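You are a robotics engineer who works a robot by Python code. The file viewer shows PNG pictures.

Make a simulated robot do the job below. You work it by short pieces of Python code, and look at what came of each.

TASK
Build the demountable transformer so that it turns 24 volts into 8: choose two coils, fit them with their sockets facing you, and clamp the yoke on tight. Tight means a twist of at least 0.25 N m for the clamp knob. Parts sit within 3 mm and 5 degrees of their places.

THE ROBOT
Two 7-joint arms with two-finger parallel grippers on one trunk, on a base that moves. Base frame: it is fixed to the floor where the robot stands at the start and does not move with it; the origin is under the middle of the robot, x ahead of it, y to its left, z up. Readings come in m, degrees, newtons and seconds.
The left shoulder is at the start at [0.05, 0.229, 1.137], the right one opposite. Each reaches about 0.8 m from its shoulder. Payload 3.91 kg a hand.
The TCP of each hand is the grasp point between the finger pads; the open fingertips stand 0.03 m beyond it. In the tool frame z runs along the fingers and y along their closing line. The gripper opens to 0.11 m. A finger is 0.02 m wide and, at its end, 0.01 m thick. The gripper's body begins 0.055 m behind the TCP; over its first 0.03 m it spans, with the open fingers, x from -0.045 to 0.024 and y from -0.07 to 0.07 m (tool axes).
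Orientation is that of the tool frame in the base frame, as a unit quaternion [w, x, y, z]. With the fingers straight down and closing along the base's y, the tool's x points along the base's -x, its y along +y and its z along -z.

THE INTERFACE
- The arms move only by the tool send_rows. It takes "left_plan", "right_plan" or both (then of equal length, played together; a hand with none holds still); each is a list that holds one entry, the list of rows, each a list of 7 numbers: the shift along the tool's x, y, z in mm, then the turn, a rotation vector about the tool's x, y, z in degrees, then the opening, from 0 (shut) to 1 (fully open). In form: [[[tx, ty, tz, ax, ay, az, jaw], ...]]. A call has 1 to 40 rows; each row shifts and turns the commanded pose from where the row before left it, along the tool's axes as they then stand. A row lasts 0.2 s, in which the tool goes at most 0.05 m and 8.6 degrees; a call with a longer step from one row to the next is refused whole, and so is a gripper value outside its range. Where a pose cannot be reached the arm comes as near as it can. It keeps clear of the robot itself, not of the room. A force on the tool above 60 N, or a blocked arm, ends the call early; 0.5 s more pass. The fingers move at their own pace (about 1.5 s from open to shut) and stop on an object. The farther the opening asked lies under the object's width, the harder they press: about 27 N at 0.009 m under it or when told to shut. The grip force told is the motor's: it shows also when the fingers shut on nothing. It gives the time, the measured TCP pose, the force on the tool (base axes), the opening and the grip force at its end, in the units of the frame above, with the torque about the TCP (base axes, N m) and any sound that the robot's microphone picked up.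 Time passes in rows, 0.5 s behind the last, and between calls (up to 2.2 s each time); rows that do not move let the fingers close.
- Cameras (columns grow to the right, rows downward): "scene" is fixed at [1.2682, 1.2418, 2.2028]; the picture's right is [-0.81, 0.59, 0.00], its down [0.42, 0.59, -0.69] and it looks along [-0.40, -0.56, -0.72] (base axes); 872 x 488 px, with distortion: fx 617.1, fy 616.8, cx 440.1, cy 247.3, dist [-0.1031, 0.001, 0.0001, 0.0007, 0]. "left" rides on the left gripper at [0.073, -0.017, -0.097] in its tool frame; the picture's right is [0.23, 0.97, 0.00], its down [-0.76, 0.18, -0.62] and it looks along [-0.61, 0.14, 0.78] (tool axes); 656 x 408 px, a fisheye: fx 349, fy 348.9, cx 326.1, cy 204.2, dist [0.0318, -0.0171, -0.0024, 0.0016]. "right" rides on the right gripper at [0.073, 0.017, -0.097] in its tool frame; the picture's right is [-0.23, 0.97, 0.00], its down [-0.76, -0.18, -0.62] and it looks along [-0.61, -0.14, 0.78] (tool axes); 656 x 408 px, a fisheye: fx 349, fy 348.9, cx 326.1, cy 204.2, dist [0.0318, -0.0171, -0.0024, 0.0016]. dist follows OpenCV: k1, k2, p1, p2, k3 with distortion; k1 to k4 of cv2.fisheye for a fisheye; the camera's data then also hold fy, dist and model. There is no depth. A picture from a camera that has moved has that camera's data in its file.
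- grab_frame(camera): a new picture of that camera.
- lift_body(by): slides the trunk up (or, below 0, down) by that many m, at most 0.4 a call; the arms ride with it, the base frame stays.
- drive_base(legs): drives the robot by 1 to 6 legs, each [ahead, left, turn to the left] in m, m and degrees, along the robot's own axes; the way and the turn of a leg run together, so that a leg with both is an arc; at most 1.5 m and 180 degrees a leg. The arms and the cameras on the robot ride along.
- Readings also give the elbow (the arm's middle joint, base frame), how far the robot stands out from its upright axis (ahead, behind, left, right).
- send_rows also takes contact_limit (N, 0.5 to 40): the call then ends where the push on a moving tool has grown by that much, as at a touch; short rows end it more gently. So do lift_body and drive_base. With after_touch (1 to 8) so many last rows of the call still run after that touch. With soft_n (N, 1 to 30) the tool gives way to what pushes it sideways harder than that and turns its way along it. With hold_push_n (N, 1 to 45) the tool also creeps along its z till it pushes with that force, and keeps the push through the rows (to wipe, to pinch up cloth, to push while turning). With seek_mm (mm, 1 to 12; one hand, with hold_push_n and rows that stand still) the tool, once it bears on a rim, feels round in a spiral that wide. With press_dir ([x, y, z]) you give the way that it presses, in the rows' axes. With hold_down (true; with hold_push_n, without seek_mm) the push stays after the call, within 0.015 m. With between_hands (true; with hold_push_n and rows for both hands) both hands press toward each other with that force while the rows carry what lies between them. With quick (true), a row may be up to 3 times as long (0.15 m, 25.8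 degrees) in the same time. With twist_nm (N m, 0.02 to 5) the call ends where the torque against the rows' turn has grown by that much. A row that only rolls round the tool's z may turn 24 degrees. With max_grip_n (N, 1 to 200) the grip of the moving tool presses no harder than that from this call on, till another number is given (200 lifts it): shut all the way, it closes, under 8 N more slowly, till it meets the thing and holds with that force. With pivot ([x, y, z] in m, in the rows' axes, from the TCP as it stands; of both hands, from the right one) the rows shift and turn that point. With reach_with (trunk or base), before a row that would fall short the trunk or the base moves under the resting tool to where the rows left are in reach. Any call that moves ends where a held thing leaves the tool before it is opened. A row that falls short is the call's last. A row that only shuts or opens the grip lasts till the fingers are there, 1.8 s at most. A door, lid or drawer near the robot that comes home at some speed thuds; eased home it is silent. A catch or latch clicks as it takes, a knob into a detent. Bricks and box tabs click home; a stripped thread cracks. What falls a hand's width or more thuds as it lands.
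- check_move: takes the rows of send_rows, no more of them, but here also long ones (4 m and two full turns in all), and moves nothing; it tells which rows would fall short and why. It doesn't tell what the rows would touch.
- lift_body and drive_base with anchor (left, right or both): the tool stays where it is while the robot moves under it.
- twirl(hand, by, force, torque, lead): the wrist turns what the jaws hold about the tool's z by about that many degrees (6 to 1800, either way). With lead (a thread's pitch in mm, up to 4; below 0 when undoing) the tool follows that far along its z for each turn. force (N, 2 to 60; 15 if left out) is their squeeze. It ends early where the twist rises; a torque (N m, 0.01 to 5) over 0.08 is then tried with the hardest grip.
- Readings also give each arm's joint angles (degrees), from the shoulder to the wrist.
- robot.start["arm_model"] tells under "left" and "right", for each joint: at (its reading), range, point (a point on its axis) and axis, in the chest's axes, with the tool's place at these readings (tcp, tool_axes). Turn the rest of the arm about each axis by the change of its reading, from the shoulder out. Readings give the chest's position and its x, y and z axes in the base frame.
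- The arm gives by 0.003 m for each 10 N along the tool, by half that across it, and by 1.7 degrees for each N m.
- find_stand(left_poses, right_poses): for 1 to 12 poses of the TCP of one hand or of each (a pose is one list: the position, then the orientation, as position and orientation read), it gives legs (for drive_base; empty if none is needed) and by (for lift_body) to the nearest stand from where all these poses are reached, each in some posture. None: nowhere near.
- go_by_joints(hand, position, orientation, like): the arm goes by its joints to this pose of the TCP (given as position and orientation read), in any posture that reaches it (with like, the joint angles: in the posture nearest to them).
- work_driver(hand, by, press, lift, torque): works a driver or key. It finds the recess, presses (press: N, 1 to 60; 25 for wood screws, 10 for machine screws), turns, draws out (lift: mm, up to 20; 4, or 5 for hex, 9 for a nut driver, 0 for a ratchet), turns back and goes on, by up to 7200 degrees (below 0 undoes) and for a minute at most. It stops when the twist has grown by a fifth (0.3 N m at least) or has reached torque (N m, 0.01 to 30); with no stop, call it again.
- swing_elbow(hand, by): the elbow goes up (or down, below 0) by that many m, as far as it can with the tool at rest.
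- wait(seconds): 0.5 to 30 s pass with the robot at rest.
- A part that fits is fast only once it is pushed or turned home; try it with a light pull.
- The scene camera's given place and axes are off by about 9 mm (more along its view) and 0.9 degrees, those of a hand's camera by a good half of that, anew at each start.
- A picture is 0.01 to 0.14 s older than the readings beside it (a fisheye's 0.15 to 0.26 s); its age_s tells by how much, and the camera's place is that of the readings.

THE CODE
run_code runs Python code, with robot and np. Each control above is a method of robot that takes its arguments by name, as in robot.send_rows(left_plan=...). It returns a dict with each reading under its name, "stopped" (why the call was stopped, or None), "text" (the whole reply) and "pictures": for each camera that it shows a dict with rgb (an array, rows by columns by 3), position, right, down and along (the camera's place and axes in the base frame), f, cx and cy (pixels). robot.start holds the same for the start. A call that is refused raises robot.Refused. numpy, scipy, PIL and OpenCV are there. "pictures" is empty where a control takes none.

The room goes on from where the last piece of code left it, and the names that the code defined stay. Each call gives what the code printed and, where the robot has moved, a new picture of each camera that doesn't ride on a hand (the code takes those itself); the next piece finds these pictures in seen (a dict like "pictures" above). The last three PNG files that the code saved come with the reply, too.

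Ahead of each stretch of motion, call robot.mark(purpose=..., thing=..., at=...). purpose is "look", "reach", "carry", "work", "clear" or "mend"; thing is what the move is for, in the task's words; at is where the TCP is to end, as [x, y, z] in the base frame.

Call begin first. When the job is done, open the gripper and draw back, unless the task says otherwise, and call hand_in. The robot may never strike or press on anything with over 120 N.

Request:
begin()

```text
The code runs in /workdir/runs/start0.
time: 0.0
left_position: [0.4236, 0.4161, 1.089]
left_orientation: [0.0, 0.0, 1.0, 0.0]
left_contact_force: [-0.4, -0.1, -0.6]
left_ft_torque: [0.02, -0.01, 0.01]
left_gripper_width: 0.1101
left_grasp_force: 0.0
left_joint angles: [-24.9, 119.3, 29.3, 95.4, 116.3, -88.8, 18.7]
left_elbow: [0.1348, 0.4971, 1.2735]
right_position: [0.3526, -0.0041, 1.1159]
right_orientation: [0.0, 0.0, 1.0, 0.0]
right_contact_force: [-0.6, 0.4, -0.3]
right_ft_torque: [0.0, 0.05, -0.03]
right_gripper_width: 0.1098
right_grasp_force: 0.0
right_joint angles: [123.5, 17.1, -94.6, 102.6, -57.7, 88.7, -96.2]
right_elbow: [0.3021, -0.3046, 1.305]
trunk travel left (down, up): [-0.357, 0.146]
robot x, y, heading: [-0.0021, -0.0048, -0.2]
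stands out: [0.468, 0.295, 0.564, 0.353]
chest position: [-0.0001, 0.0012, 1.138]
chest axes: [[1.0, 0.0, 0.0], [0.0, 1.0, 0.0], [0.0, 0.0, 1.0]]
at 0 s; pictures: scene
```

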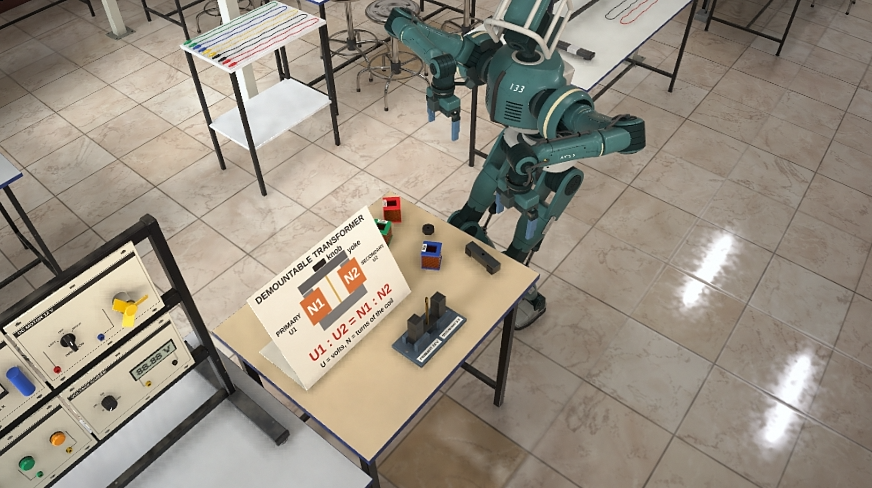

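```python
from PIL import Image
import cv2
print(robot.start.keys())
print(robot.start['text'])
P={}
for c in ['scene','left','right']:
    r=robot.grab_frame(camera=c)
    p=r['pictures'][c]; P[c]=p
    print(c,{k:v for k,v in p.items() if k!='rgb'})
im=Image.fromarray(P['scene']['rgb']).crop((230,170,560,420)).resize((1320,1000),Image.LANCZOS); im.save('s.png')
for c in ['left','right']:
    Image.fromarray(P[c]['rgb']).resize((1312,816),Image.LANCZOS).save(c+'.png')
print(robot.start['arm_model'])
```

```text
dict_keys(['stopped', 'text', 'time', 'left_position', 'left_orientation', 'left_contact_force', 'left_ft_torque', 'left_gripper_width', 'left_grasp_force', 'left_joint angles', 'left_elbow', 'right_position', 'right_orientation', 'right_contact_force', 'right_ft_torque', 'right_gripper_width', 'right_grasp_force', 'right_joint angles', 'right_elbow', 'trunk travel left (down, up)', 'robot x, y, heading', 'stands out', 'chest position', 'chest axes', 'pictures', 'arm_model'])
time: 0.0
left_position: [0.4236, 0.4161, 1.089]
left_orientation: [0.0, 0.0, 1.0, 0.0]
left_contact_force: [-0.4, -0.1, -0.6]
left_ft_torque: [0.02, -0.01, 0.01]
left_gripper_width: 0.1101
left_grasp_force: 0.0
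left_joint angles: [-24.9, 119.3, 29.3, 95.4, 116.3, -88.8, 18.7]
left_elbow: [0.1348, 0.4971, 1.2735]
right_position: [0.3526, -0.0041, 1.1159]
right_orientation: [0.0, 0.0, 1.0, 0.0]
right_contact_force: [-0.6, 0.4, -0.3]
right_ft_torque: [0.0, 0.05, -0.03]
right_gripper_width: 0.1098
right_grasp_force: 0.0
right_joint angles: [123.5, 17.1, -94.6, 102.6, -57.7, 88.7, -96.2]
right_elbow: [0.3021, -0.3046, 1.305]
trunk travel left (down, up): [-0.357, 0.146]
robot x, y, heading: [-0.0021, -0.0048, -0.2]
stands out: [0.468, 0.295, 0.564, 0.353]
chest position: [-0.0001, 0.0012, 1.138]
chest axes: [[1.0, 0.0, 0.0], [0.0, 1.0, 0.0], [0.0, 0.0, 1.0]]
scene {'position': array([1.2682, 1.2418, 2.2028]), 'right': array([-0.8105,  0.5858,  0.    ]), 'down': array([ 0.4247,  0.5876, -0.6887]), 'along': array([-0.4035, -0.5582, -0.725 ]), 'f': 617.1, 'cx': 440.1, 'cy': 247.3, 'fy': 616.8, 'dist': array([-1.031e-01,  1.000e-03,  1.000e-04,  7.000e-04,  0.000e+00]), 'model': 'radial', 'age_s': 0.049}
left {'position': array([0.3502, 0.3985, 1.1851]), 'right': array([-0.2265,  0.974 , -0.0012]), 'down': array([0.7604, 0.1775, 0.6247]), 'along': array([ 0.6087,  0.1407, -0.7809]), 'f': 349.0, 'cx': 326.1, 'cy': 204.2, 'fy': 348.9, 'dist': array([ 0.0318, -0.0171, -0.0024,  0.0016]), 'model': 'fisheye', 'age_s': 0.217}
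right {'position': array([0.2795, 0.0116, 1.2139]), 'right': array([ 2.268e-01,  9.739e-01, -6.000e-04]), 'down': array([ 0.7629, -0.1773,  0.6218]), 'along': array([ 0.6054, -0.1415, -0.7832]), 'f': 349.0, 'cx': 326.1, 'cy': 204.2, 'fy': 348.9, 'dist': array([ 0.0318, -0.0171, -0.0024,  0.0016]), 'model': 'fisheye', 'age_s': 0.196}
{'left': {'at': [-24.87, 119.27, 29.32, 95.39, 116.34, -88.8, 18.7], 'range': [[-66.0, 170.0], [-23.0, 147.0], [-147.0, 147.0], [2.0, 144.0], [-164.0, 164.0], [-115.0, 115.0], [-172.0, 172.0]], 'point': [[0.05, 0.1646, 0.0], [0.05, 0.229, 0.0], [0.0691, 0.3101, 0.0413], [0.1332, 0.4946, 0.1379], [0.23, 0.4808, 0.1448], [0.4232, 0.4154, 0.1406], [0.4232, 0.4154, 0.0856]], 'axis': [[0.0, -1.0, 0.0], [0.9073, 0.0, -0.4205], [-0.2056, -0.8723, -0.4436], [0.1246, 0.4263, -0.896], [-0.9471, 0.3203, 0.0208], [-0.3204, -0.9473, 0.0], [-0.0002, 0.0, 1.0]], 'slides': [False, False, False, False, False, False, False], 'tcp': [0.4232, 0.4154, -0.0494], 'tool_axes': [[-1.0, -0.0002, -0.0002], [-0.0002, 1.0, 0.0], [0.0002, 0.0, -1.0]]}, 'right': {'at': [123.46, 17.13, -94.63, 102.58, -57.66, 88.71, -96.25], 'range': [[-66.0, 170.0], [-23.0, 147.0], [-147.0, 147.0], [2.0, 144.0], [-164.0, 164.0], [-115.0, 115.0], [-172.0, 172.0]], 'point': [[0.05, -0.1646, 0.0], [0.05, -0.229, 0.0], [0.1241, -0.2564, 0.049], [0.3029, -0.3013, 0.1652], [0.3302, -0.2075, 0.1738], [0.3524, -0.0047, 0.1692], [0.3524, -0.0047, 0.1142]], 'axis': [[0.0, -1.0, 0.0], [0.5514, 0.0, -0.8342], [0.7972, -0.2946, 0.5269], [-0.5298, 0.0771, 0.8446], [0.1089, 0.9938, -0.0224], [-0.994, 0.109, -0.0001], [0.0001, 0.0, -1.0]], 'slides': [False, False, False, False, False, False, False], 'tcp': [0.3524, -0.0047, -0.0208], 'tool_axes': [[-1.0, 0.0001, -0.0001], [0.0001, 1.0, 0.0], [0.0001, 0.0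, -1.0]]}}
at 0 s; pictures: s.png, left.png, right.png
```

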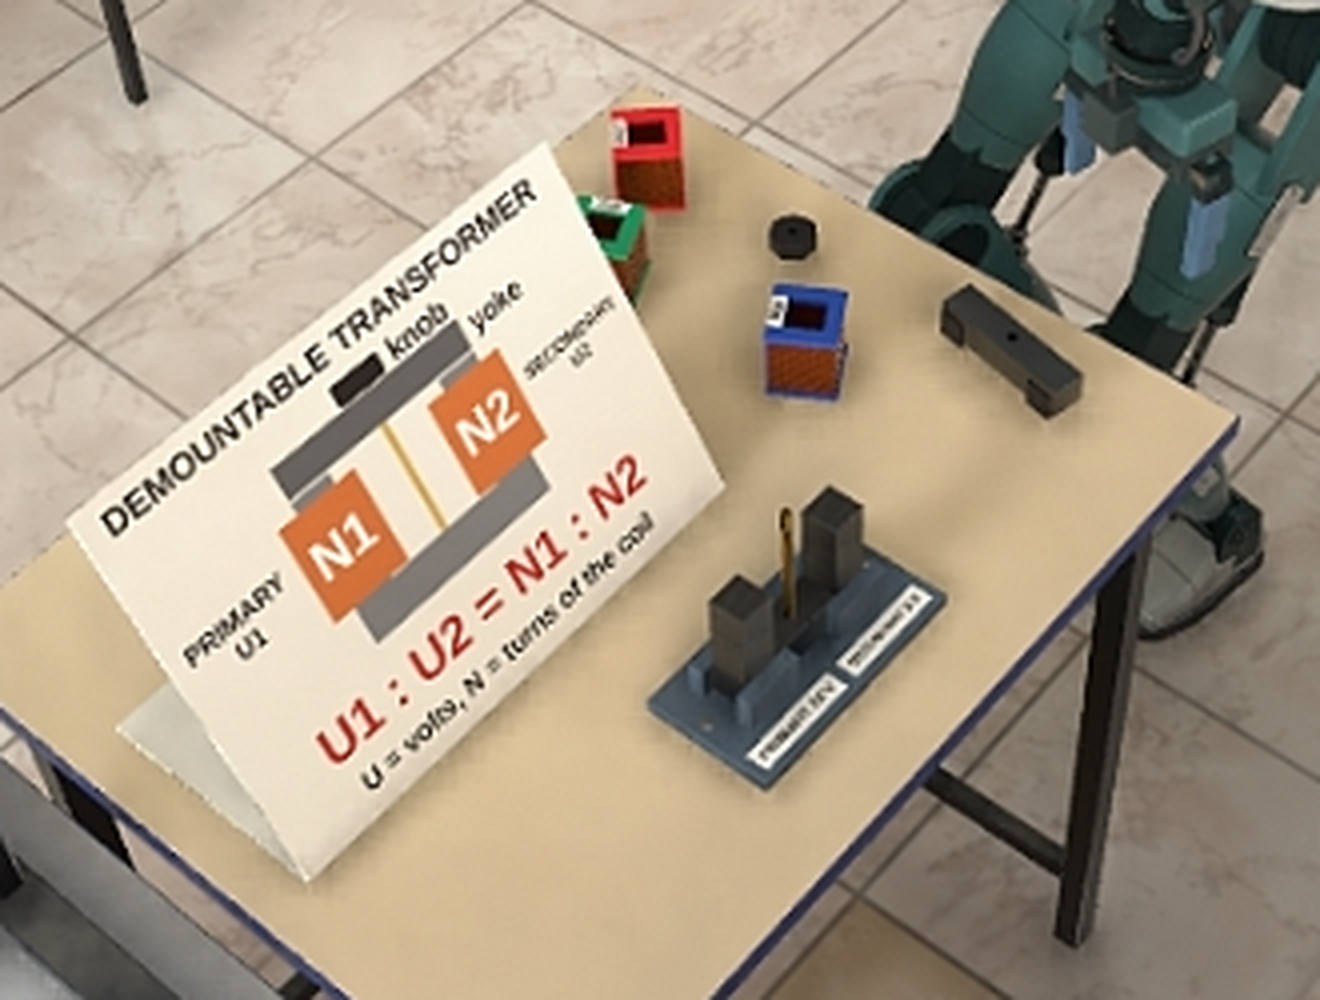

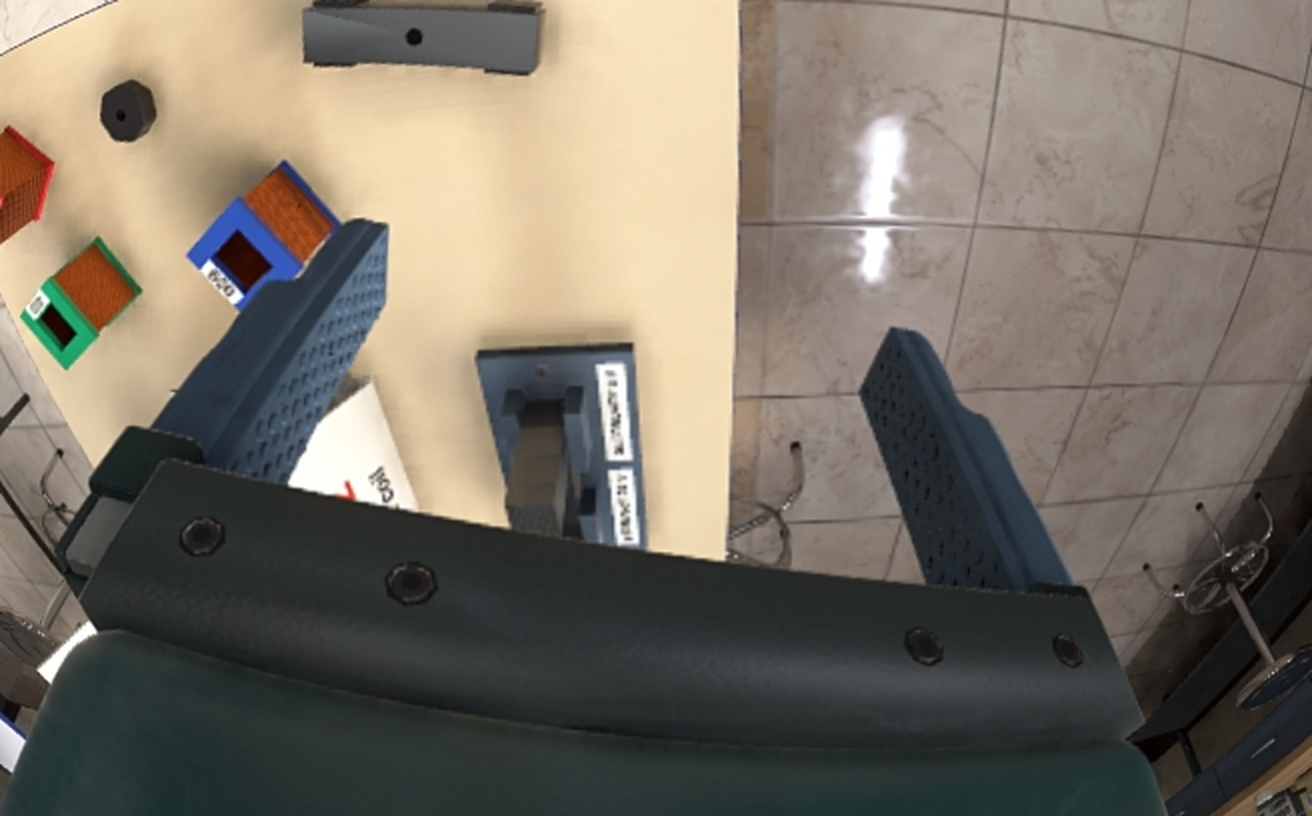

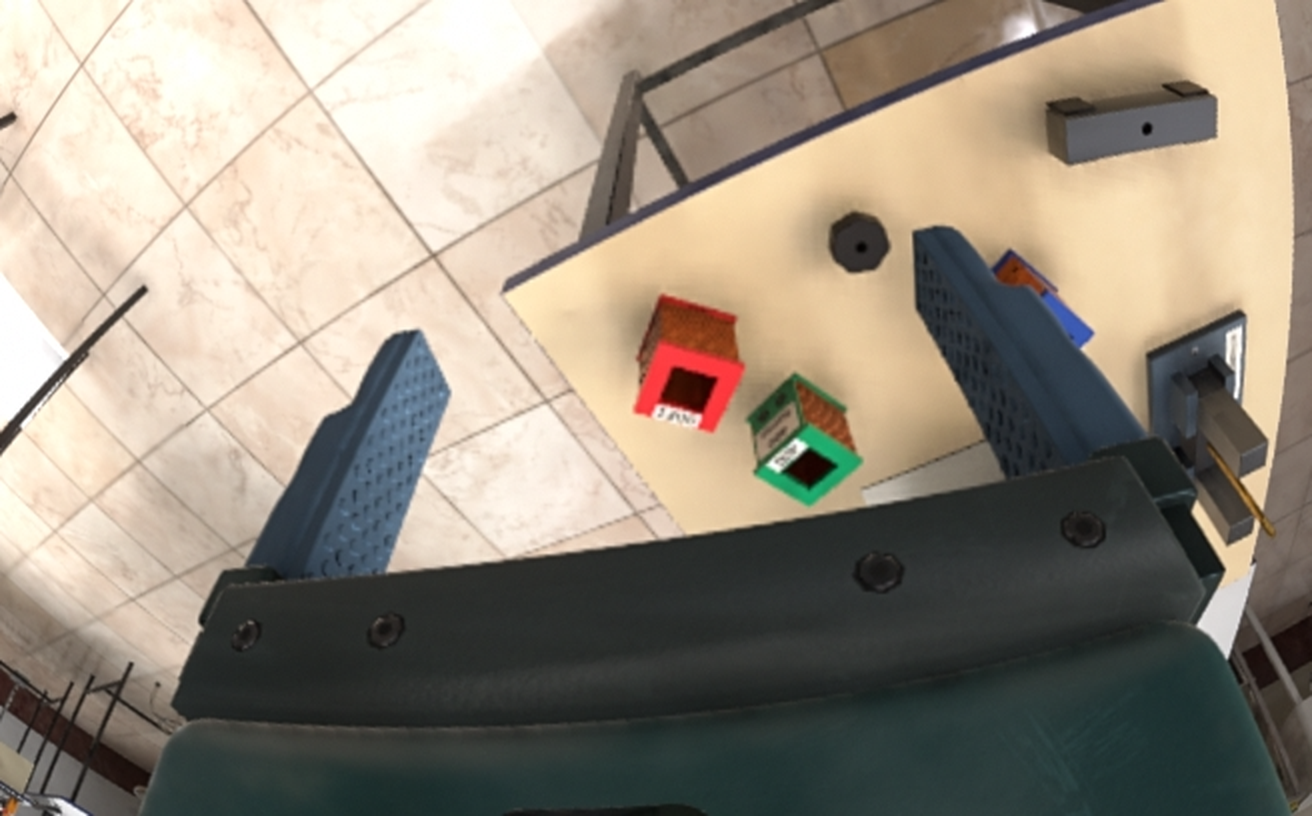

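```python
from scipy.spatial.transform import Rotation as Rot
from scipy.optimize import least_squares
def Kof(p): return np.array([[p['f'],0,p['cx']],[0,p['fy'],p['cy']],[0,0,1.]])
def Rof(p):
    M=np.array([p['right'],p['down'],p['along']]).T
    U,_,Vt=np.linalg.svd(M); return U@Vt
def ray(p,uv):
    uv=np.array(uv,float).reshape(-1,1,2)
    if p['model']=='fisheye': n=cv2.fisheye.undistortPoints(uv,Kof(p),np.array(p['dist'],float))
    else: n=cv2.undistortPoints(uv,Kof(p),np.array(p['dist'],float))
    n=n.reshape(-1,2); d=np.c_[n,np.ones(len(n))]@Rof(p).T
    return d/np.linalg.norm(d,axis=1,keepdims=True)
def proj(p,X):
    X=np.array(X,float).reshape(-1,3); Xc=(X-p['position'])@Rof(p)
    if p['model']=='fisheye':
        r=np.hypot(Xc[:,0],Xc[:,1]); th=np.arctan2(r,Xc[:,2]); k=p['dist']
        td=th*(1+k[0]*th**2+k[1]*th**4+k[2]*th**6+k[3]*th**8); s=td/np.maximum(r,1e-12)
        return np.c_[p['f']*Xc[:,0]*s+p['cx'],p['fy']*Xc[:,1]*s+p['cy']]
    return cv2.projectPoints(Xc,np.zeros(3),np.zeros(3),Kof(p),np.array(p['dist'],float))[0].reshape(-1,2)
def onz(p,uv,z):
    d=ray(p,uv); t=(z-p['position'][2])/d[:,2]; return p['position']+d*t[:,None]
def tri(obs):
    A=np.zeros((3,3));b=np.zeros(3)
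    for p,uv in obs:
        d=ray(p,uv)[0];M=np.eye(3)-np.outer(d,d);A+=M;b+=M@p['position']
    X=np.linalg.solve(A,b)
    return X,[float(np.linalg.norm(np.cross(X-p['position'],ray(p,uv)[0]))) for p,uv in obs]
def avg(c,n=8):
    ps=[robot.grab_frame(camera=c)['pictures'][c] for i in range(n)]
    p=dict(ps[-1]); p['rgb']=np.mean([q['rgb'].astype(float) for q in ps],0).round().astype(np.uint8); return p
def crop(p,box,s,name=None,grid=True):
    x0,y0,x1,y1=box
    im=np.array(Image.fromarray(p['rgb']).crop(box).resize(((x1-x0)*s,(y1-y0)*s),Image.BICUBIC))
    if grid:
        st=10 if s>=5 else 20
        for x in range((x0//st+1)*st,x1,st):
            X=int((x-x0+.5)*s); cv2.line(im,(X,0),(X,8),(255,0,255),1); cv2.putText(im,str(x),(X-12,20),0,.4,(255,0,255),1)
        for y in range((y0//st+1)*st,y1,st):
            Y=int((y-y0+.5)*s); cv2.line(im,(0,Y),(8,Y),(255,0,255),1); cv2.putText(im,str(y),(10,Y+4),0,.4,(255,0,255),1)
    if name: Image.fromarray(im).save(name)
    return im
np.set_printoptions(precision=4,suppress=True)
S0=avg('scene');L0=avg('left');R0=avg('right')
crop(R0,(305,135,445,260),8,'a.png');crop(L0,(0,55,190,190),6,'b.png');crop(S0,(365,185,515,285),8,'c.png')
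print(tri([(L0,(414/2-.25,37/2-.25)),(R0,(1147/2-.25,128/2-.25)),(S0,(230+1012/4-.4,170+337/4-.4))]))
print(tri([(L0,(121/2-.25,116/2-.25)),(R0,(861/2-.25,247/2-.25)),(S0,(230+793/4-.4,170+231/4-.4))]))
print(robot.grab_frame(camera='left')['text'])
```

```text
(array([0.4212, 0.2924, 0.8399]), [0.0027074503967555352, 0.00030816493570525925, 0.002550704078560181])
(array([0.483 , 0.0951, 0.8277]), [0.0032758289223031515, 0.0015437078596426217, 0.004512217444067848])
taken
at 0 s; pictures: a.png, b.png, c.png
```

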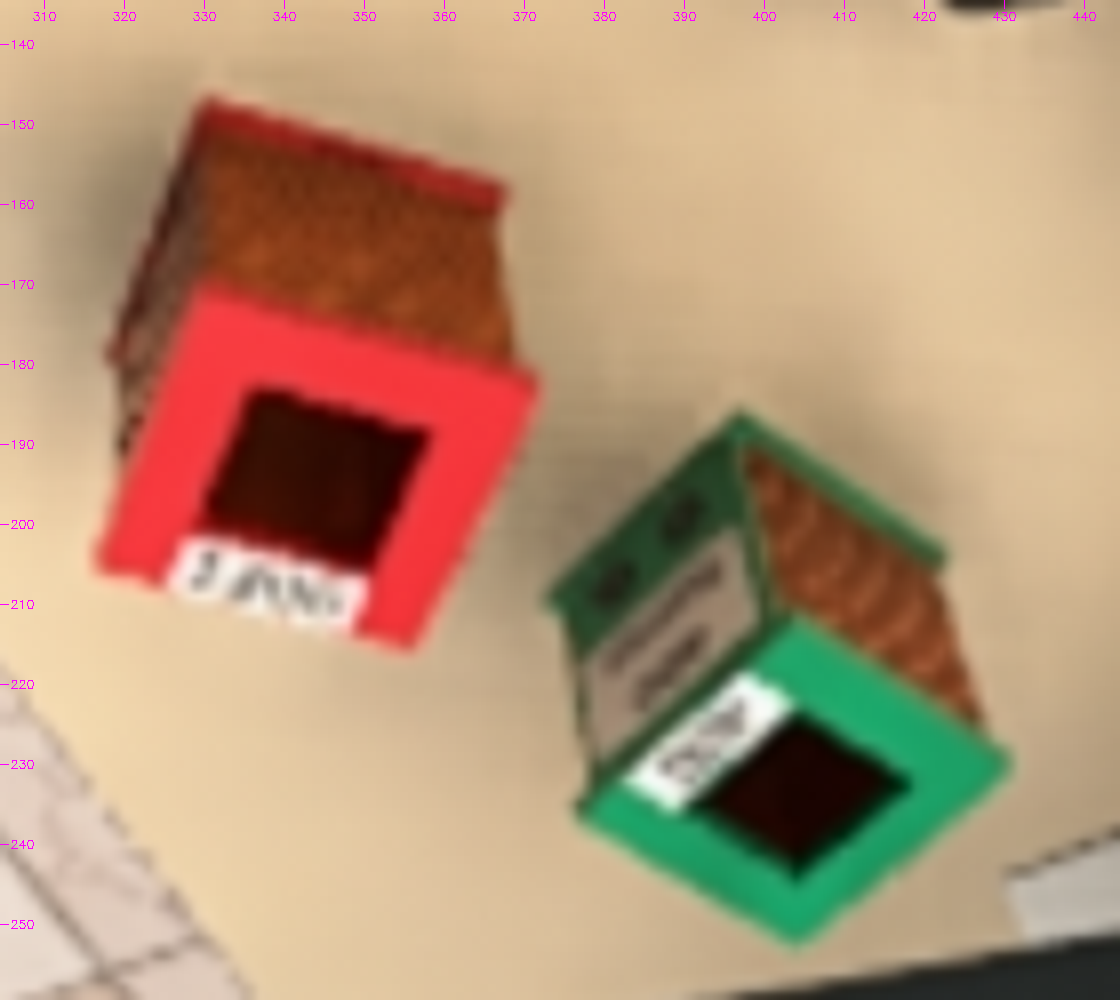

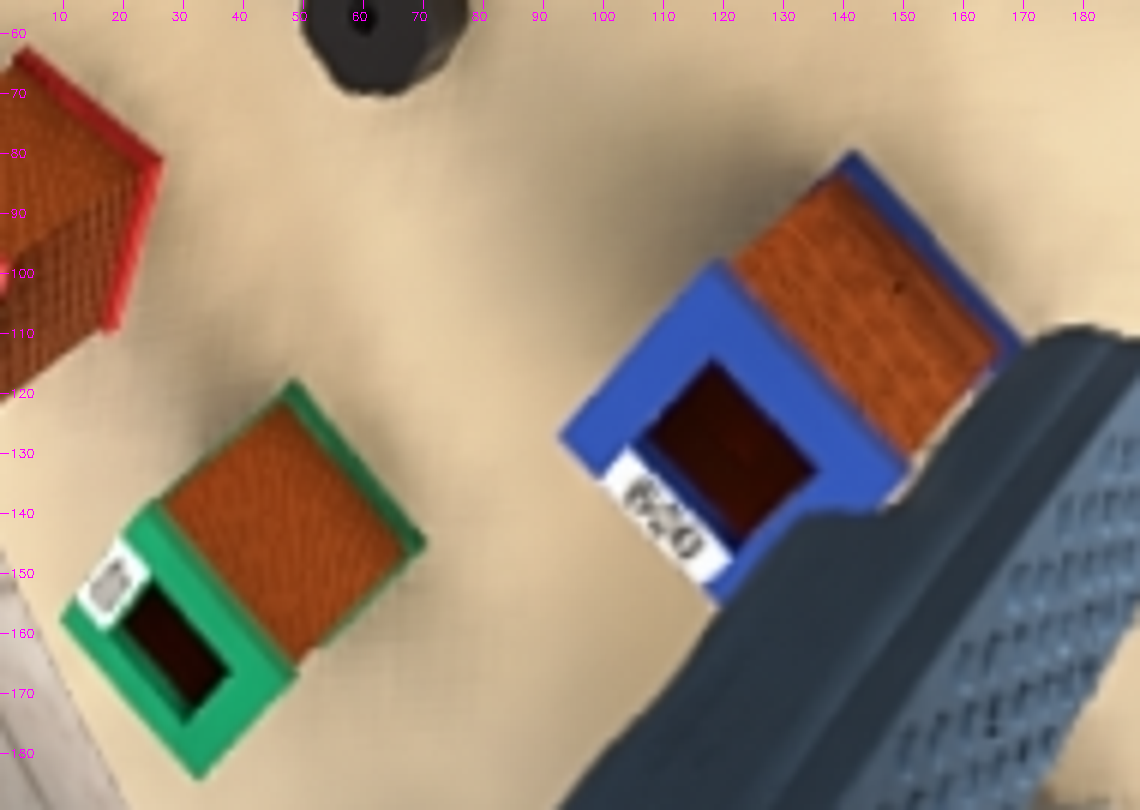

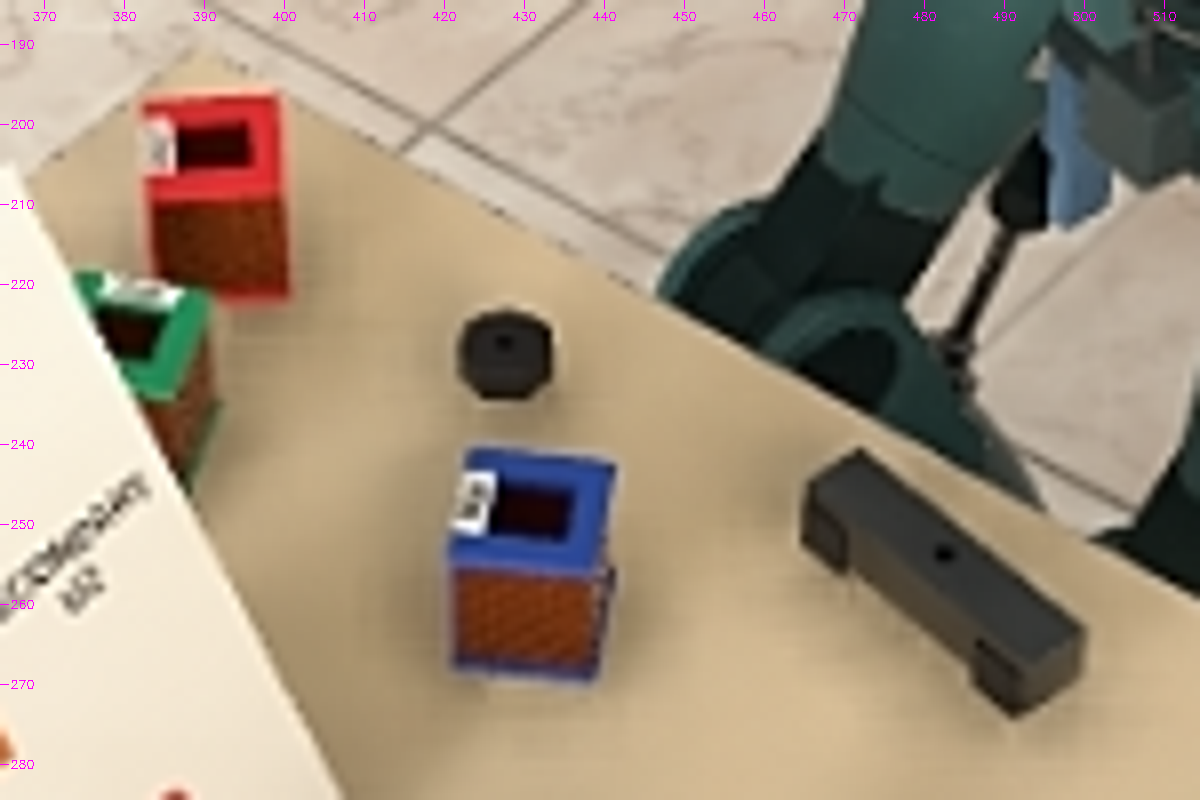

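```python
crop(R0,(560,145,650,285),8,'a.png');crop(L0,(228,160,338,285),8,'b.png');crop(S0,(385,283,475,373),12,'c.png')
print(onz(S0,[(390,191),(540,273),(372,460),(212,330)],0.805))
for nm,p,uv in [('red',R0,[(329,170),(372,181.5),(356,216),(316,205.5)]),('redh',R0,[(335.5,182.5),(358.5,188.5),(351,206.5),(328.7,200.7)]),
  ('green',R0,[(403.5,211.3),(431.3,230),(404,252.7),(376.3,236.5)]),('greenh',R0,[(404.3,223),(418.7,232.3),(404,245),(389.8,236)]),
  ('blue',L0,[(118,98),(150,134),(121,158),(92.3,127)])]:
    X=onz(p,uv,0.875); print(nm,X,np.linalg.norm(X-np.roll(X,-1,0),axis=1))
print(tri([(R0,(431.3,230)),(L0,(48,168))]),tri([(R0,(404,252.7)),(L0,(32.7,184.5))]),tri([(R0,(403.5,211.3)),(L0,(24,138.5))]),tri([(R0,(397,185.5)),(L0,(48.5,117.3))]),tri([(R0,(368,157.7)),(L0,(26.7,81))]))
```

```text
[[ 0.4735 -0.1508  0.805 ]
 [ 0.309   0.4285  0.805 ]
 [ 1.0306  0.6364  0.805 ]
 [ 1.1987  0.0498  0.805 ]]
red [[ 0.4932 -0.0349  0.875 ]
 [ 0.5203  0.0112  0.875 ]
 [ 0.5689 -0.0168  0.875 ]
 [ 0.5406 -0.0623  0.875 ]] [0.0535 0.0561 0.0536 0.0548]
redh [[ 0.5121 -0.0314  0.875 ]
 [ 0.5268 -0.0063  0.875 ]
 [ 0.5521 -0.0202  0.875 ]
 [ 0.5368 -0.0453  0.875 ]] [0.0291 0.0288 0.0293 0.0284]
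green [[0.5752 0.0442 0.875 ]
 [0.6175 0.0795 0.875 ]
 [0.6527 0.0386 0.875 ]
 [0.6111 0.0038 0.875 ]] [0.0551 0.054  0.0543 0.0541]
greenh [[0.5956 0.0435 0.875 ]
 [0.6174 0.0618 0.875 ]
 [0.6369 0.0398 0.875 ]
 [0.6146 0.022  0.875 ]] [0.0285 0.0294 0.0286 0.0288]
blue [[0.5039 0.213  0.875 ]
 [0.5413 0.25   0.875 ]
 [0.5793 0.2097 0.875 ]
 [0.5437 0.1747 0.875 ]] [0.0526 0.0554 0.0499 0.0552]
(array([0.6221, 0.0807, 0.8689]), [0.0010483171304418852, 0.0010483171304418914]) (array([0.6575, 0.0391, 0.8695]), [0.0008743283892201441, 0.0008743283892200174]) (array([0.5814, 0.045 , 0.867 ]), [0.0005559761368552013, 0.0005559761368551958]) (array([0.5805, 0.0457, 0.809 ]), [0.0012862661779645427, 0.0012862661779645265]) (array([0.5257, 0.0119, 0.8093]), [0.0011111253876376164, 0.0011111253876376678])
at 0 s; pictures: a.png, b.png, c.png
```

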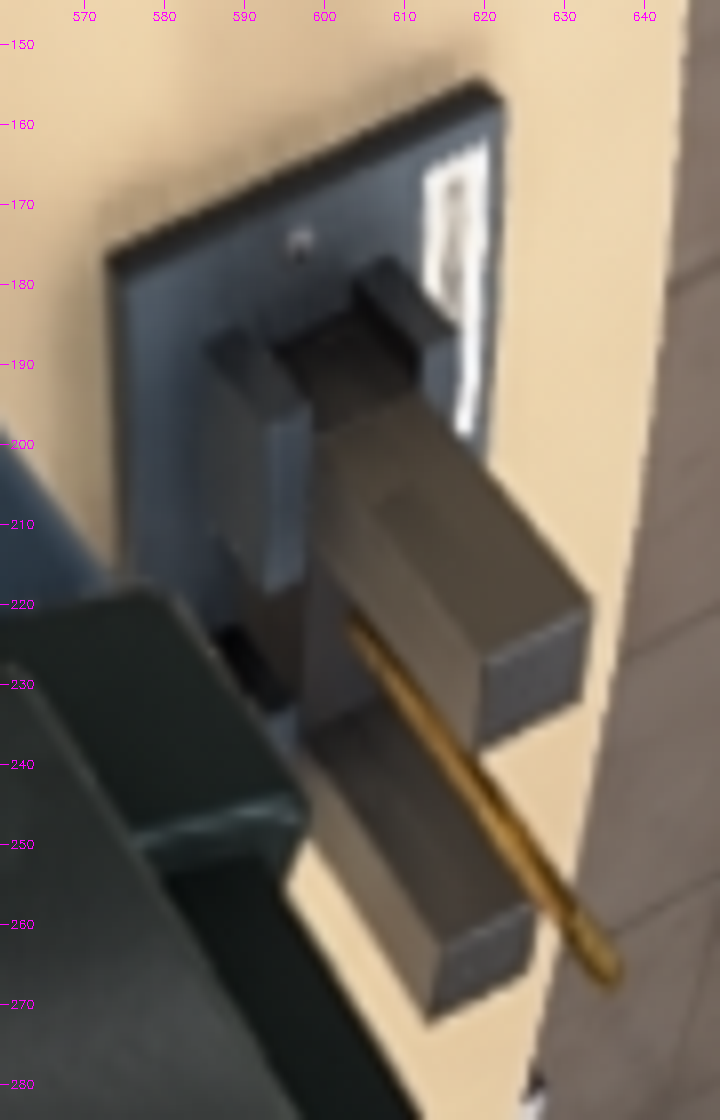

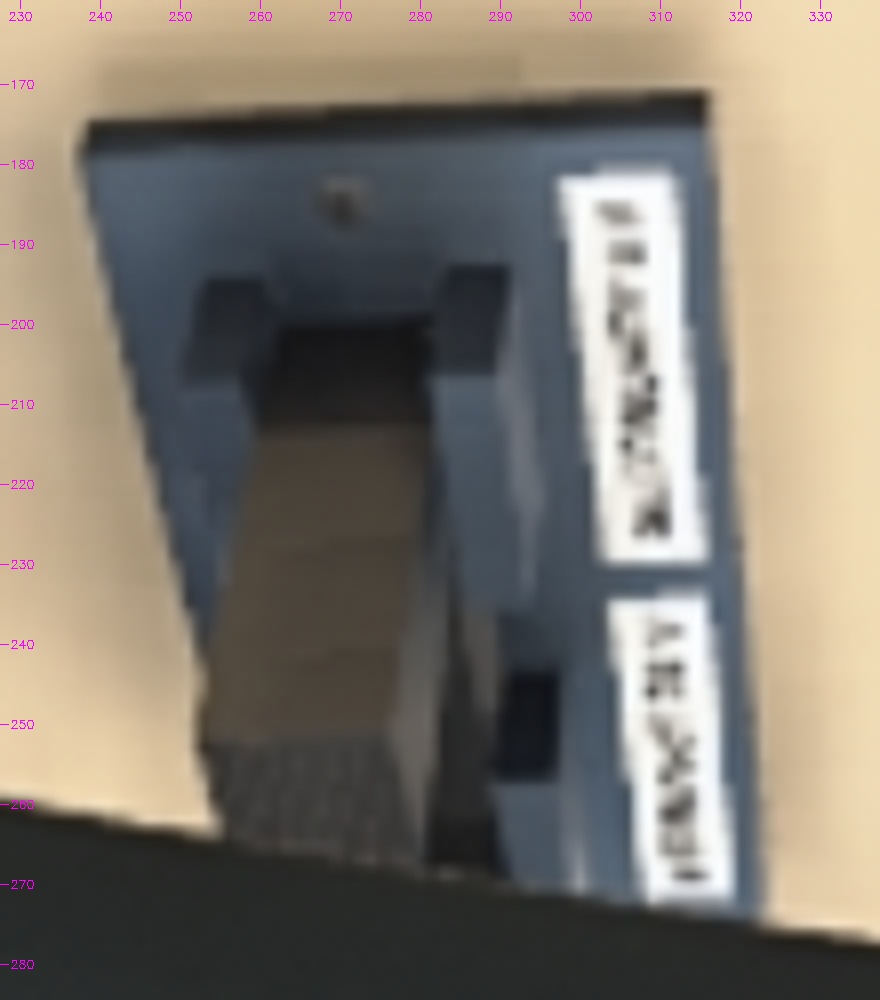

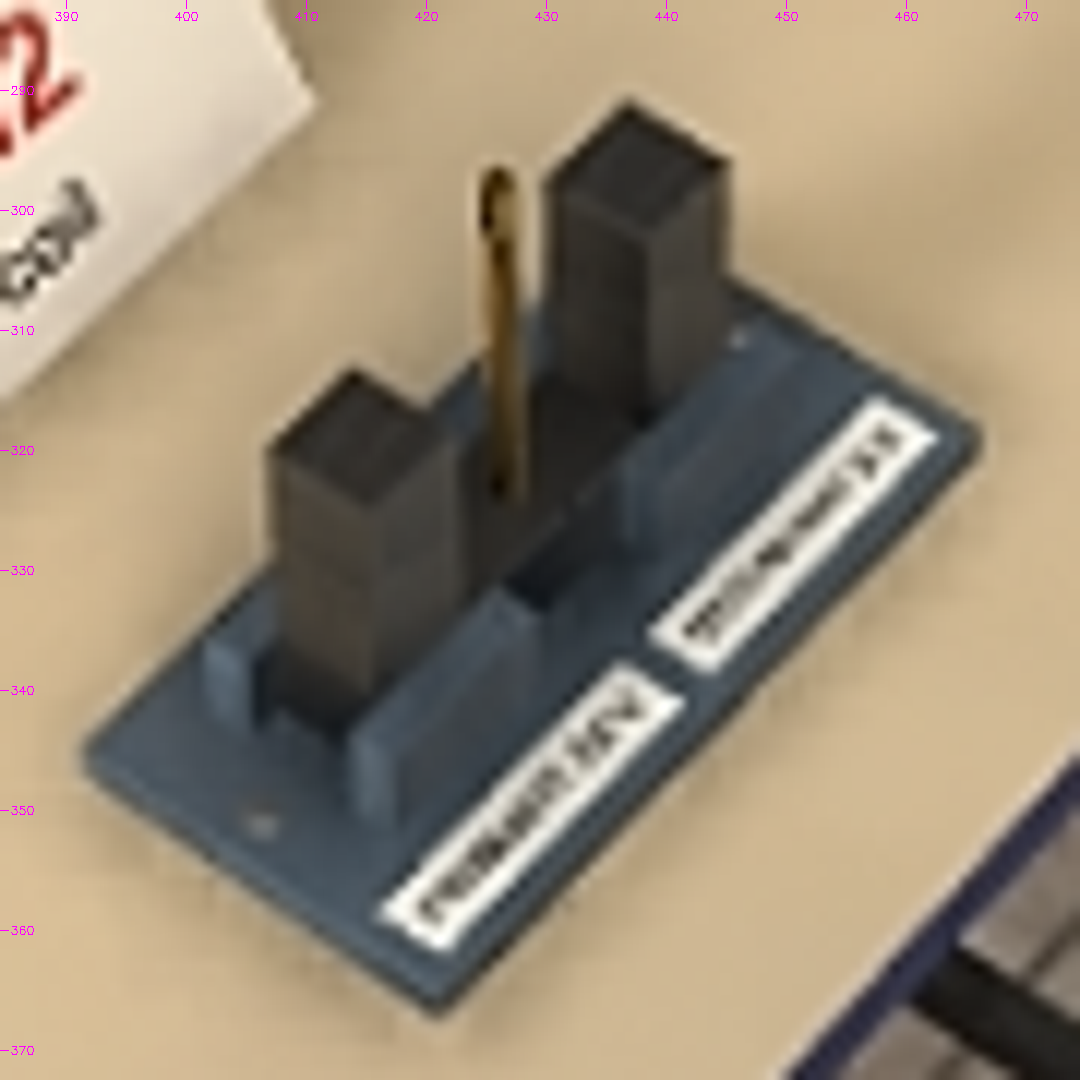

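```python
pts={
'secTop_nb':[(R0,(619.5,227)),(L0,(252.3,252.5)),(S0,(437,290.7))],
'secTop_nf':[(R0,(633.6,220.3)),(L0,(276.3,251.5)),(S0,(445.5,296))],
'secTop_ff':[(R0,(632,232)),(S0,(438.3,302))],
'secTop_fb':[(R0,(618.5,239)),(S0,(429.8,297.5))],
'priTop_nb':[(R0,(614.2,263.5)),(S0,(414,313))],
'priTop_fb':[(R0,(613,272.7)),(S0,(406.7,320))],
'priTop_ff':[(R0,(625.5,266)),(S0,(415,325))],
'stud':[(R0,(636.3,267.5)),(S0,(426,297))],
'base_nb':[(R0,(573.3,178.5)),(L0,(237.2,179))],
'base_nf':[(R0,(622.4,157)),(L0,(316.2,175)),(S0,(466.3,318.5))],
'screw':[(R0,(596.8,175)),(L0,(270.3,185)),(S0,(446,310.7))],
'ledge_f':[(R0,(616.4,186)),(L0,(289.5,206))],
'ledge_b':[(R0,(592.7,197.3)),(L0,(250,207.5))],
'boardcorner':[(L0,(185,189)),(S0,(411,291))],
}
for k,v in pts.items(): print(k,*tri(v))
a=crop(L0,(140,0,285,50),8);b=crop(R0,(505,30,650,90),8);Image.fromarray(np.vstack([a,b])).save('a.png')
a=crop(L0,(40,30,90,80),12);b=crop(R0,(405,95,455,145),12);Image.fromarray(np.hstack([a,b])).save('b.png')
crop(S0,(370,0,670,350),3,'c.png')
for z in [1.0,1.03,1.06,1.09]: print(onz(S0,[(366.5,205),(247,300)],z))
print(onz(S0,[(411,291),(306.5,390),(259,352)],.809))
```

```text
secTop_nb [0.6521 0.3798 0.9158] [0.0017757711504931242, 0.0032347872447904846, 0.0029549715934279993]
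secTop_nf [0.6441 0.4074 0.9161] [0.00267820556346092, 0.0036601248900495187, 0.0025517896870015707]
secTop_ff [0.6732 0.4146 0.9194] [0.002472608843118345, 0.002472608843118349]
secTop_fb [0.6822 0.3882 0.9182] [0.0024393650866569136, 0.0024393650866569618]
priTop_nb [0.7463 0.4064 0.9186] [0.001753290485519129, 0.001753290485519012]
priTop_fb [0.7743 0.415  0.9192] [0.0023071460973648292, 0.002307146097364777]
priTop_ff [0.7656 0.4415 0.9198] [0.002947227604370311, 0.002947227604370207]
stud [0.7096 0.411  0.963 ] [0.0023371473398320543, 0.002337147339832039]
base_nb [0.6247 0.342  0.8159] [0.0010875897149030813, 0.0010875897149030757]
base_nf [0.597  0.442  0.8181] [0.0025642379906982786, 0.0032895116509536735, 0.00229345314021192]
screw [0.6255 0.3875 0.8183] [0.0036365911497918033, 0.0033494324238721165, 0.003793325128081993]
ledge_f [0.6283 0.4152 0.8493] [0.0025130209106886104, 0.002513020910688752]
ledge_b [0.6422 0.3664 0.8487] [0.0021352353850607876, 0.0021352353850605903]
boardcorner [0.6642 0.2642 0.8081] [0.0026799609496875876, 0.00267996094968744]
[[0.6722 0.0551 1.    ]
 [1.0993 0.1795 1.    ]]
[[0.6871 0.0847 1.03  ]
 [1.1036 0.206  1.03  ]]
[[0.702  0.1143 1.06  ]
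 [1.1078 0.2325 1.06  ]]
[[0.7168 0.1439 1.09  ]
 [1.112  0.259  1.09  ]]
[[0.6646 0.2617 0.809 ]
 [1.0689 0.3782 0.809 ]
 [1.1202 0.1985 0.809 ]]
at 0 s; pictures: a.png, b.png, c.png
```

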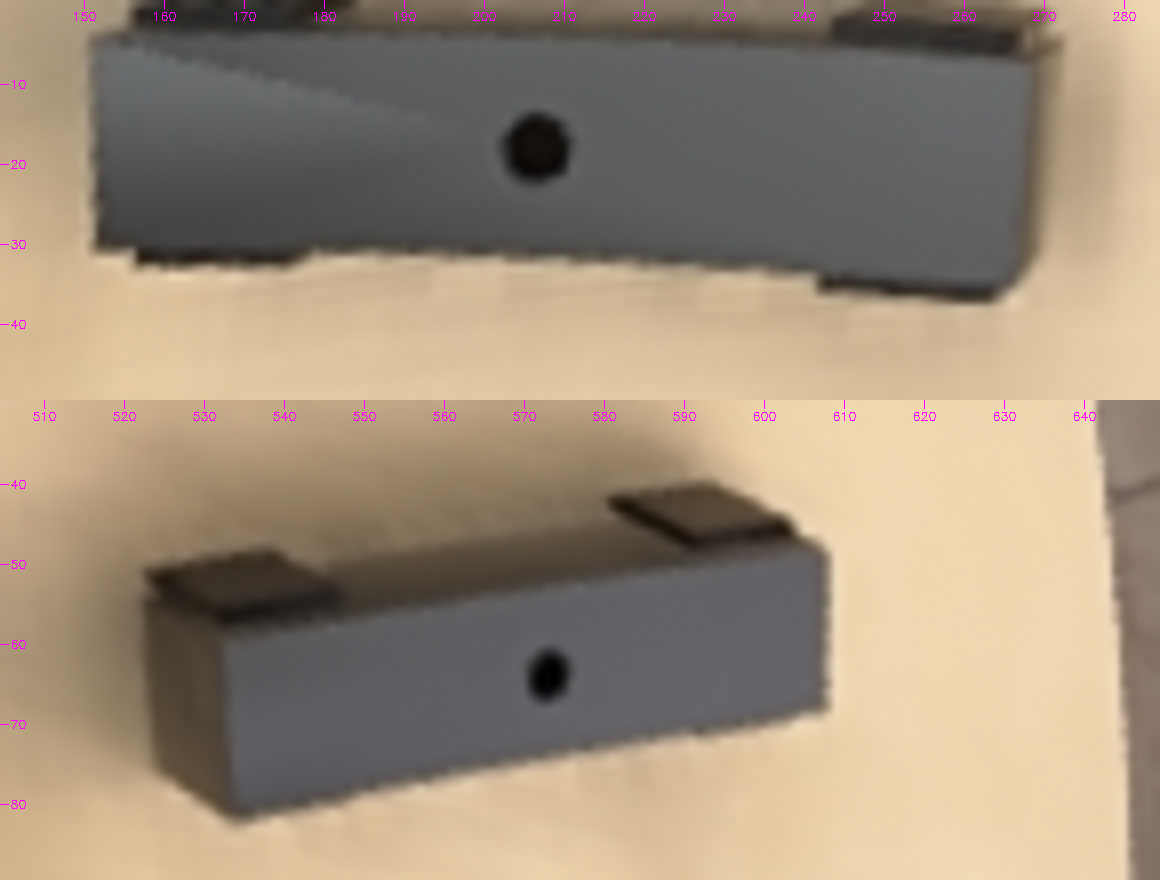

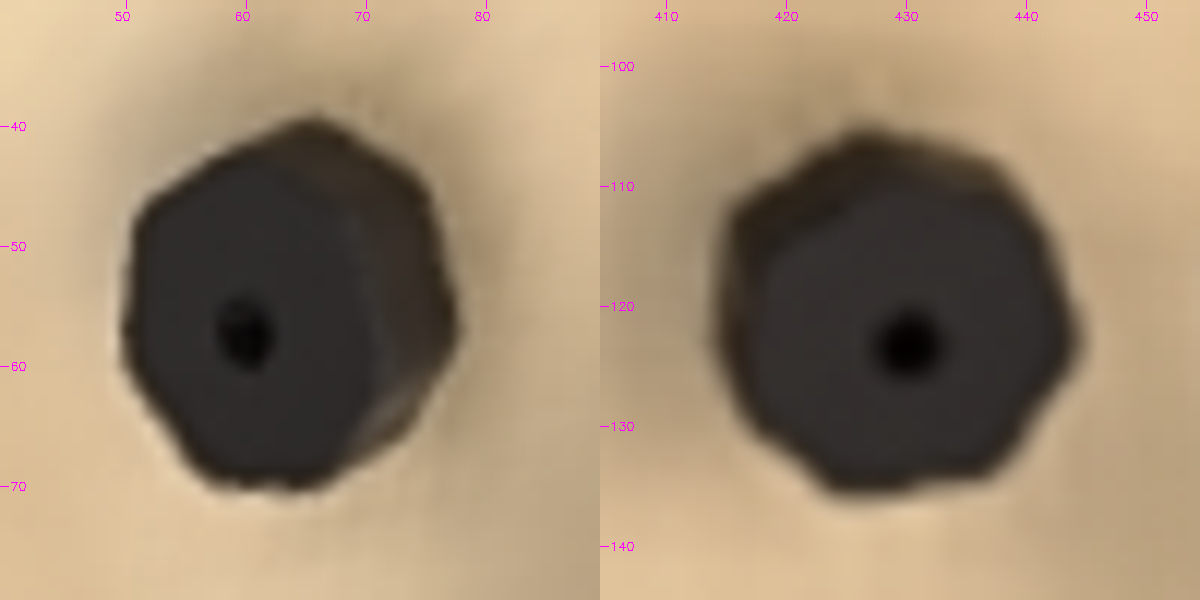

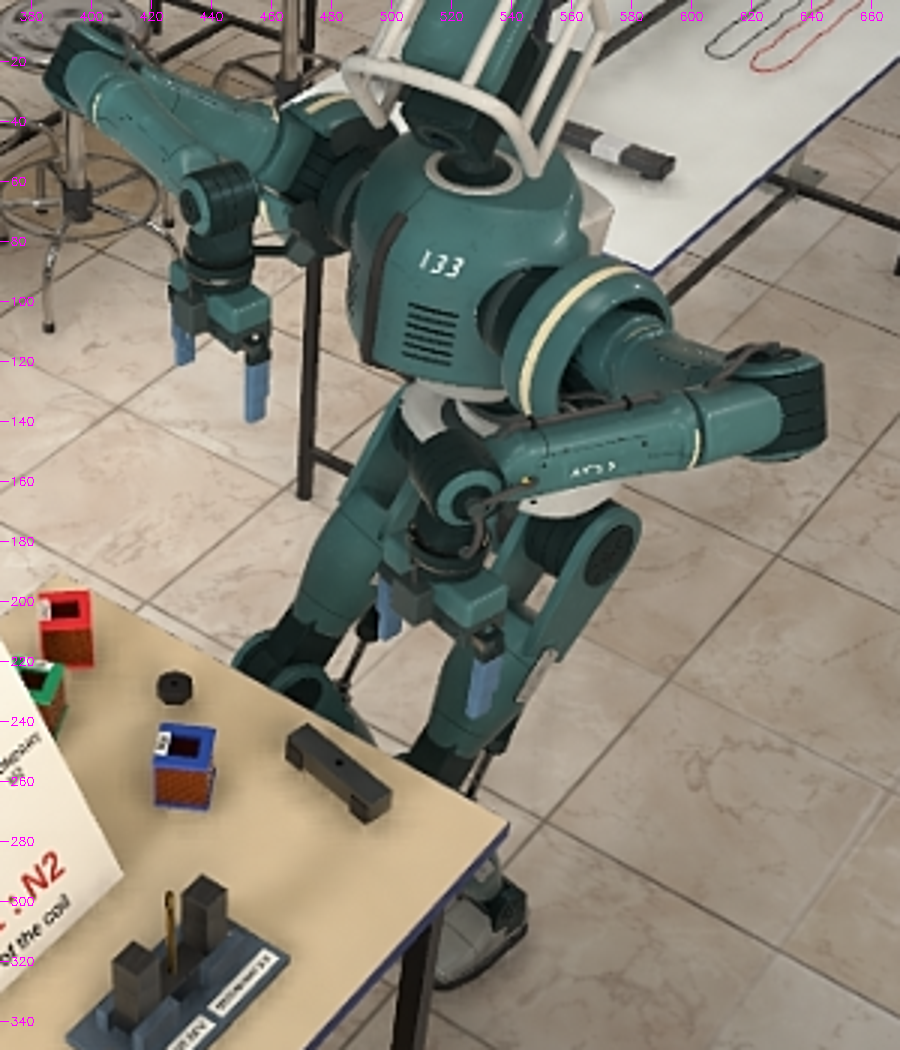

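```python
from scipy.interpolate import CubicSpline, PchipInterpolator
def q2R(q): return Rot.from_quat([q[1],q[2],q[3],q[0]]).as_matrix()
def R2q(R):
    q=Rot.from_matrix(R).as_quat(); return [float(q[3]),float(q[0]),float(q[1]),float(q[2])]
def Rz(a): return Rot.from_euler('z',a,degrees=True).as_matrix()
RD=np.diag([-1.,1,-1])
def Rdown(psi): return Rz(psi)@RD
def yawof(R): return np.degrees(np.arctan2(-R[1,0],-R[0,0]))
ST=dict(robot.start)
def upd(r):
    ST.update({k:v for k,v in r.items() if k!='pictures'}); return r
def pose(h): return np.array(ST[h+'_position'],float),q2R(ST[h+'_orientation'])
def show(r=None,hs=('left','right')):
    if r is not None: print('stopped:',r['stopped'],'t',r.get('time'))
    for h in hs:
        p,R=pose(h); print(h,p,'yaw %.2f'%yawof(R),'z',R[:,2],'F',ST[h+'_contact_force'],'T',ST[h+'_ft_torque'],'w',ST[h+'_gripper_width'],ST[h+'_grasp_force'],ST[h+'_joint angles'])
def ease(n,a=0.25):
    t=(np.arange(n*20)+.5)/(n*20); v=np.minimum(1,np.minimum(t,1-t)/a); v=np.sin(v*np.pi/2)
    s=np.cumsum(v)/v.sum(); return s[19::20]
def poses2rows(p,R,PS,jaws):
    rows=[]
    for (p2,R2),j in zip(PS,jaws):
        rows.append([float(x) for x in np.r_[R.T@(p2-p)*1000,Rot.from_matrix(R.T@R2).as_rotvec(degrees=True),np.clip(j,0,1)]]); p,R=p2,R2
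    return rows
def bez(C,s):
    C=[np.array(c,float) for c in C]
    while len(C)>1: C=[a*(1-s)+b*s for a,b in zip(C[:-1],C[1:])]
    return C[0]
def path(h,ctrl,dyaw,n,j0,j1,Rend=None,start=None,yr=(0,1)):
    """Bezier path (by arc length) with a turn of dyaw about the vertical on the way"""
    p,R=start or pose(h)
    C=[p]+list(ctrl); u=np.linspace(0,1,400); X=np.array([bez(C,s) for s in u]); L=np.r_[0,np.cumsum(np.linalg.norm(np.diff(X,axis=0),axis=1))]+u*1e-9
    if Rend is None: Rend=Rdown(yawof(R)+dyaw)
    res=Rot.from_matrix((Rz(dyaw)@R).T@Rend).as_rotvec()
    PS=[];J=[]
    for s in ease(n):
        sy=np.clip((s-yr[0])/(yr[1]-yr[0]),0,1)
        PS.append((bez(C,np.interp(s*L[-1],L,u)),Rz(dyaw*sy)@R@Rot.from_rotvec(res*sy).as_matrix())); J.append(j0+(j1-j0)*s)
    return poses2rows(p,R,PS,J),PS
def wrap(a): return (a+180)%360-180
for nm,p,uv in [('red',R0,[(329,170),(372,181.5),(356,216),(316,205.5)]),('blue',L0,[(118,98),(150,134),(121,158),(92.3,127)]),('blueh',L0,[(118.3,114),(135.8,132.7),(120,148.5),(104,129.5)])]:
    X=onz(p,uv,0.869); print(nm,X.mean(0),np.degrees(np.arctan2(*(np.roll(X,-1,0)-X)[:,1::-1].T)))
rr,_=path('right',[[0.50,-0.03,1.08],[0.535,-0.026,0.935]],-120,20,1,0.8)
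lr,_=path('left',[[0.52,0.24,1.06],[0.546,0.209,0.935]],45,20,1,0.8)
print(np.abs(rr).max(0))
print(robot.check_move(left_plan=[lr],right_plan=[rr])['text'])
TO=np.array([0.309,0.4285,0]);TU=np.array([np.cos(np.radians(16)),np.sin(np.radians(16)),0]);TV=np.array([TU[1],-TU[0],0])
```

```text
red [ 0.5352 -0.0264  0.869 ] [  59.5369  -29.9657 -121.7907  150.0184]
blue [0.5457 0.2083 0.869 ] [  44.6752  -46.69   -135.5198  136.0968]
blueh [0.5478 0.2077 0.869 ] [  46.053   -43.4175 -138.8567  136.0858]
[15.1584  9.2353 15.1933  0.      0.      7.3322  0.9981]
left hand would fall short: row 17, 18, 19 (row 17: joint 1, 2 at its end (1 is at the shoulder); short by 0.007 m and 1.0 degrees; another posture of the arm reaches the last pose; with reach_with the robot looks for a place from which the rows are in reach)
at 0 s; pictures: scene
```

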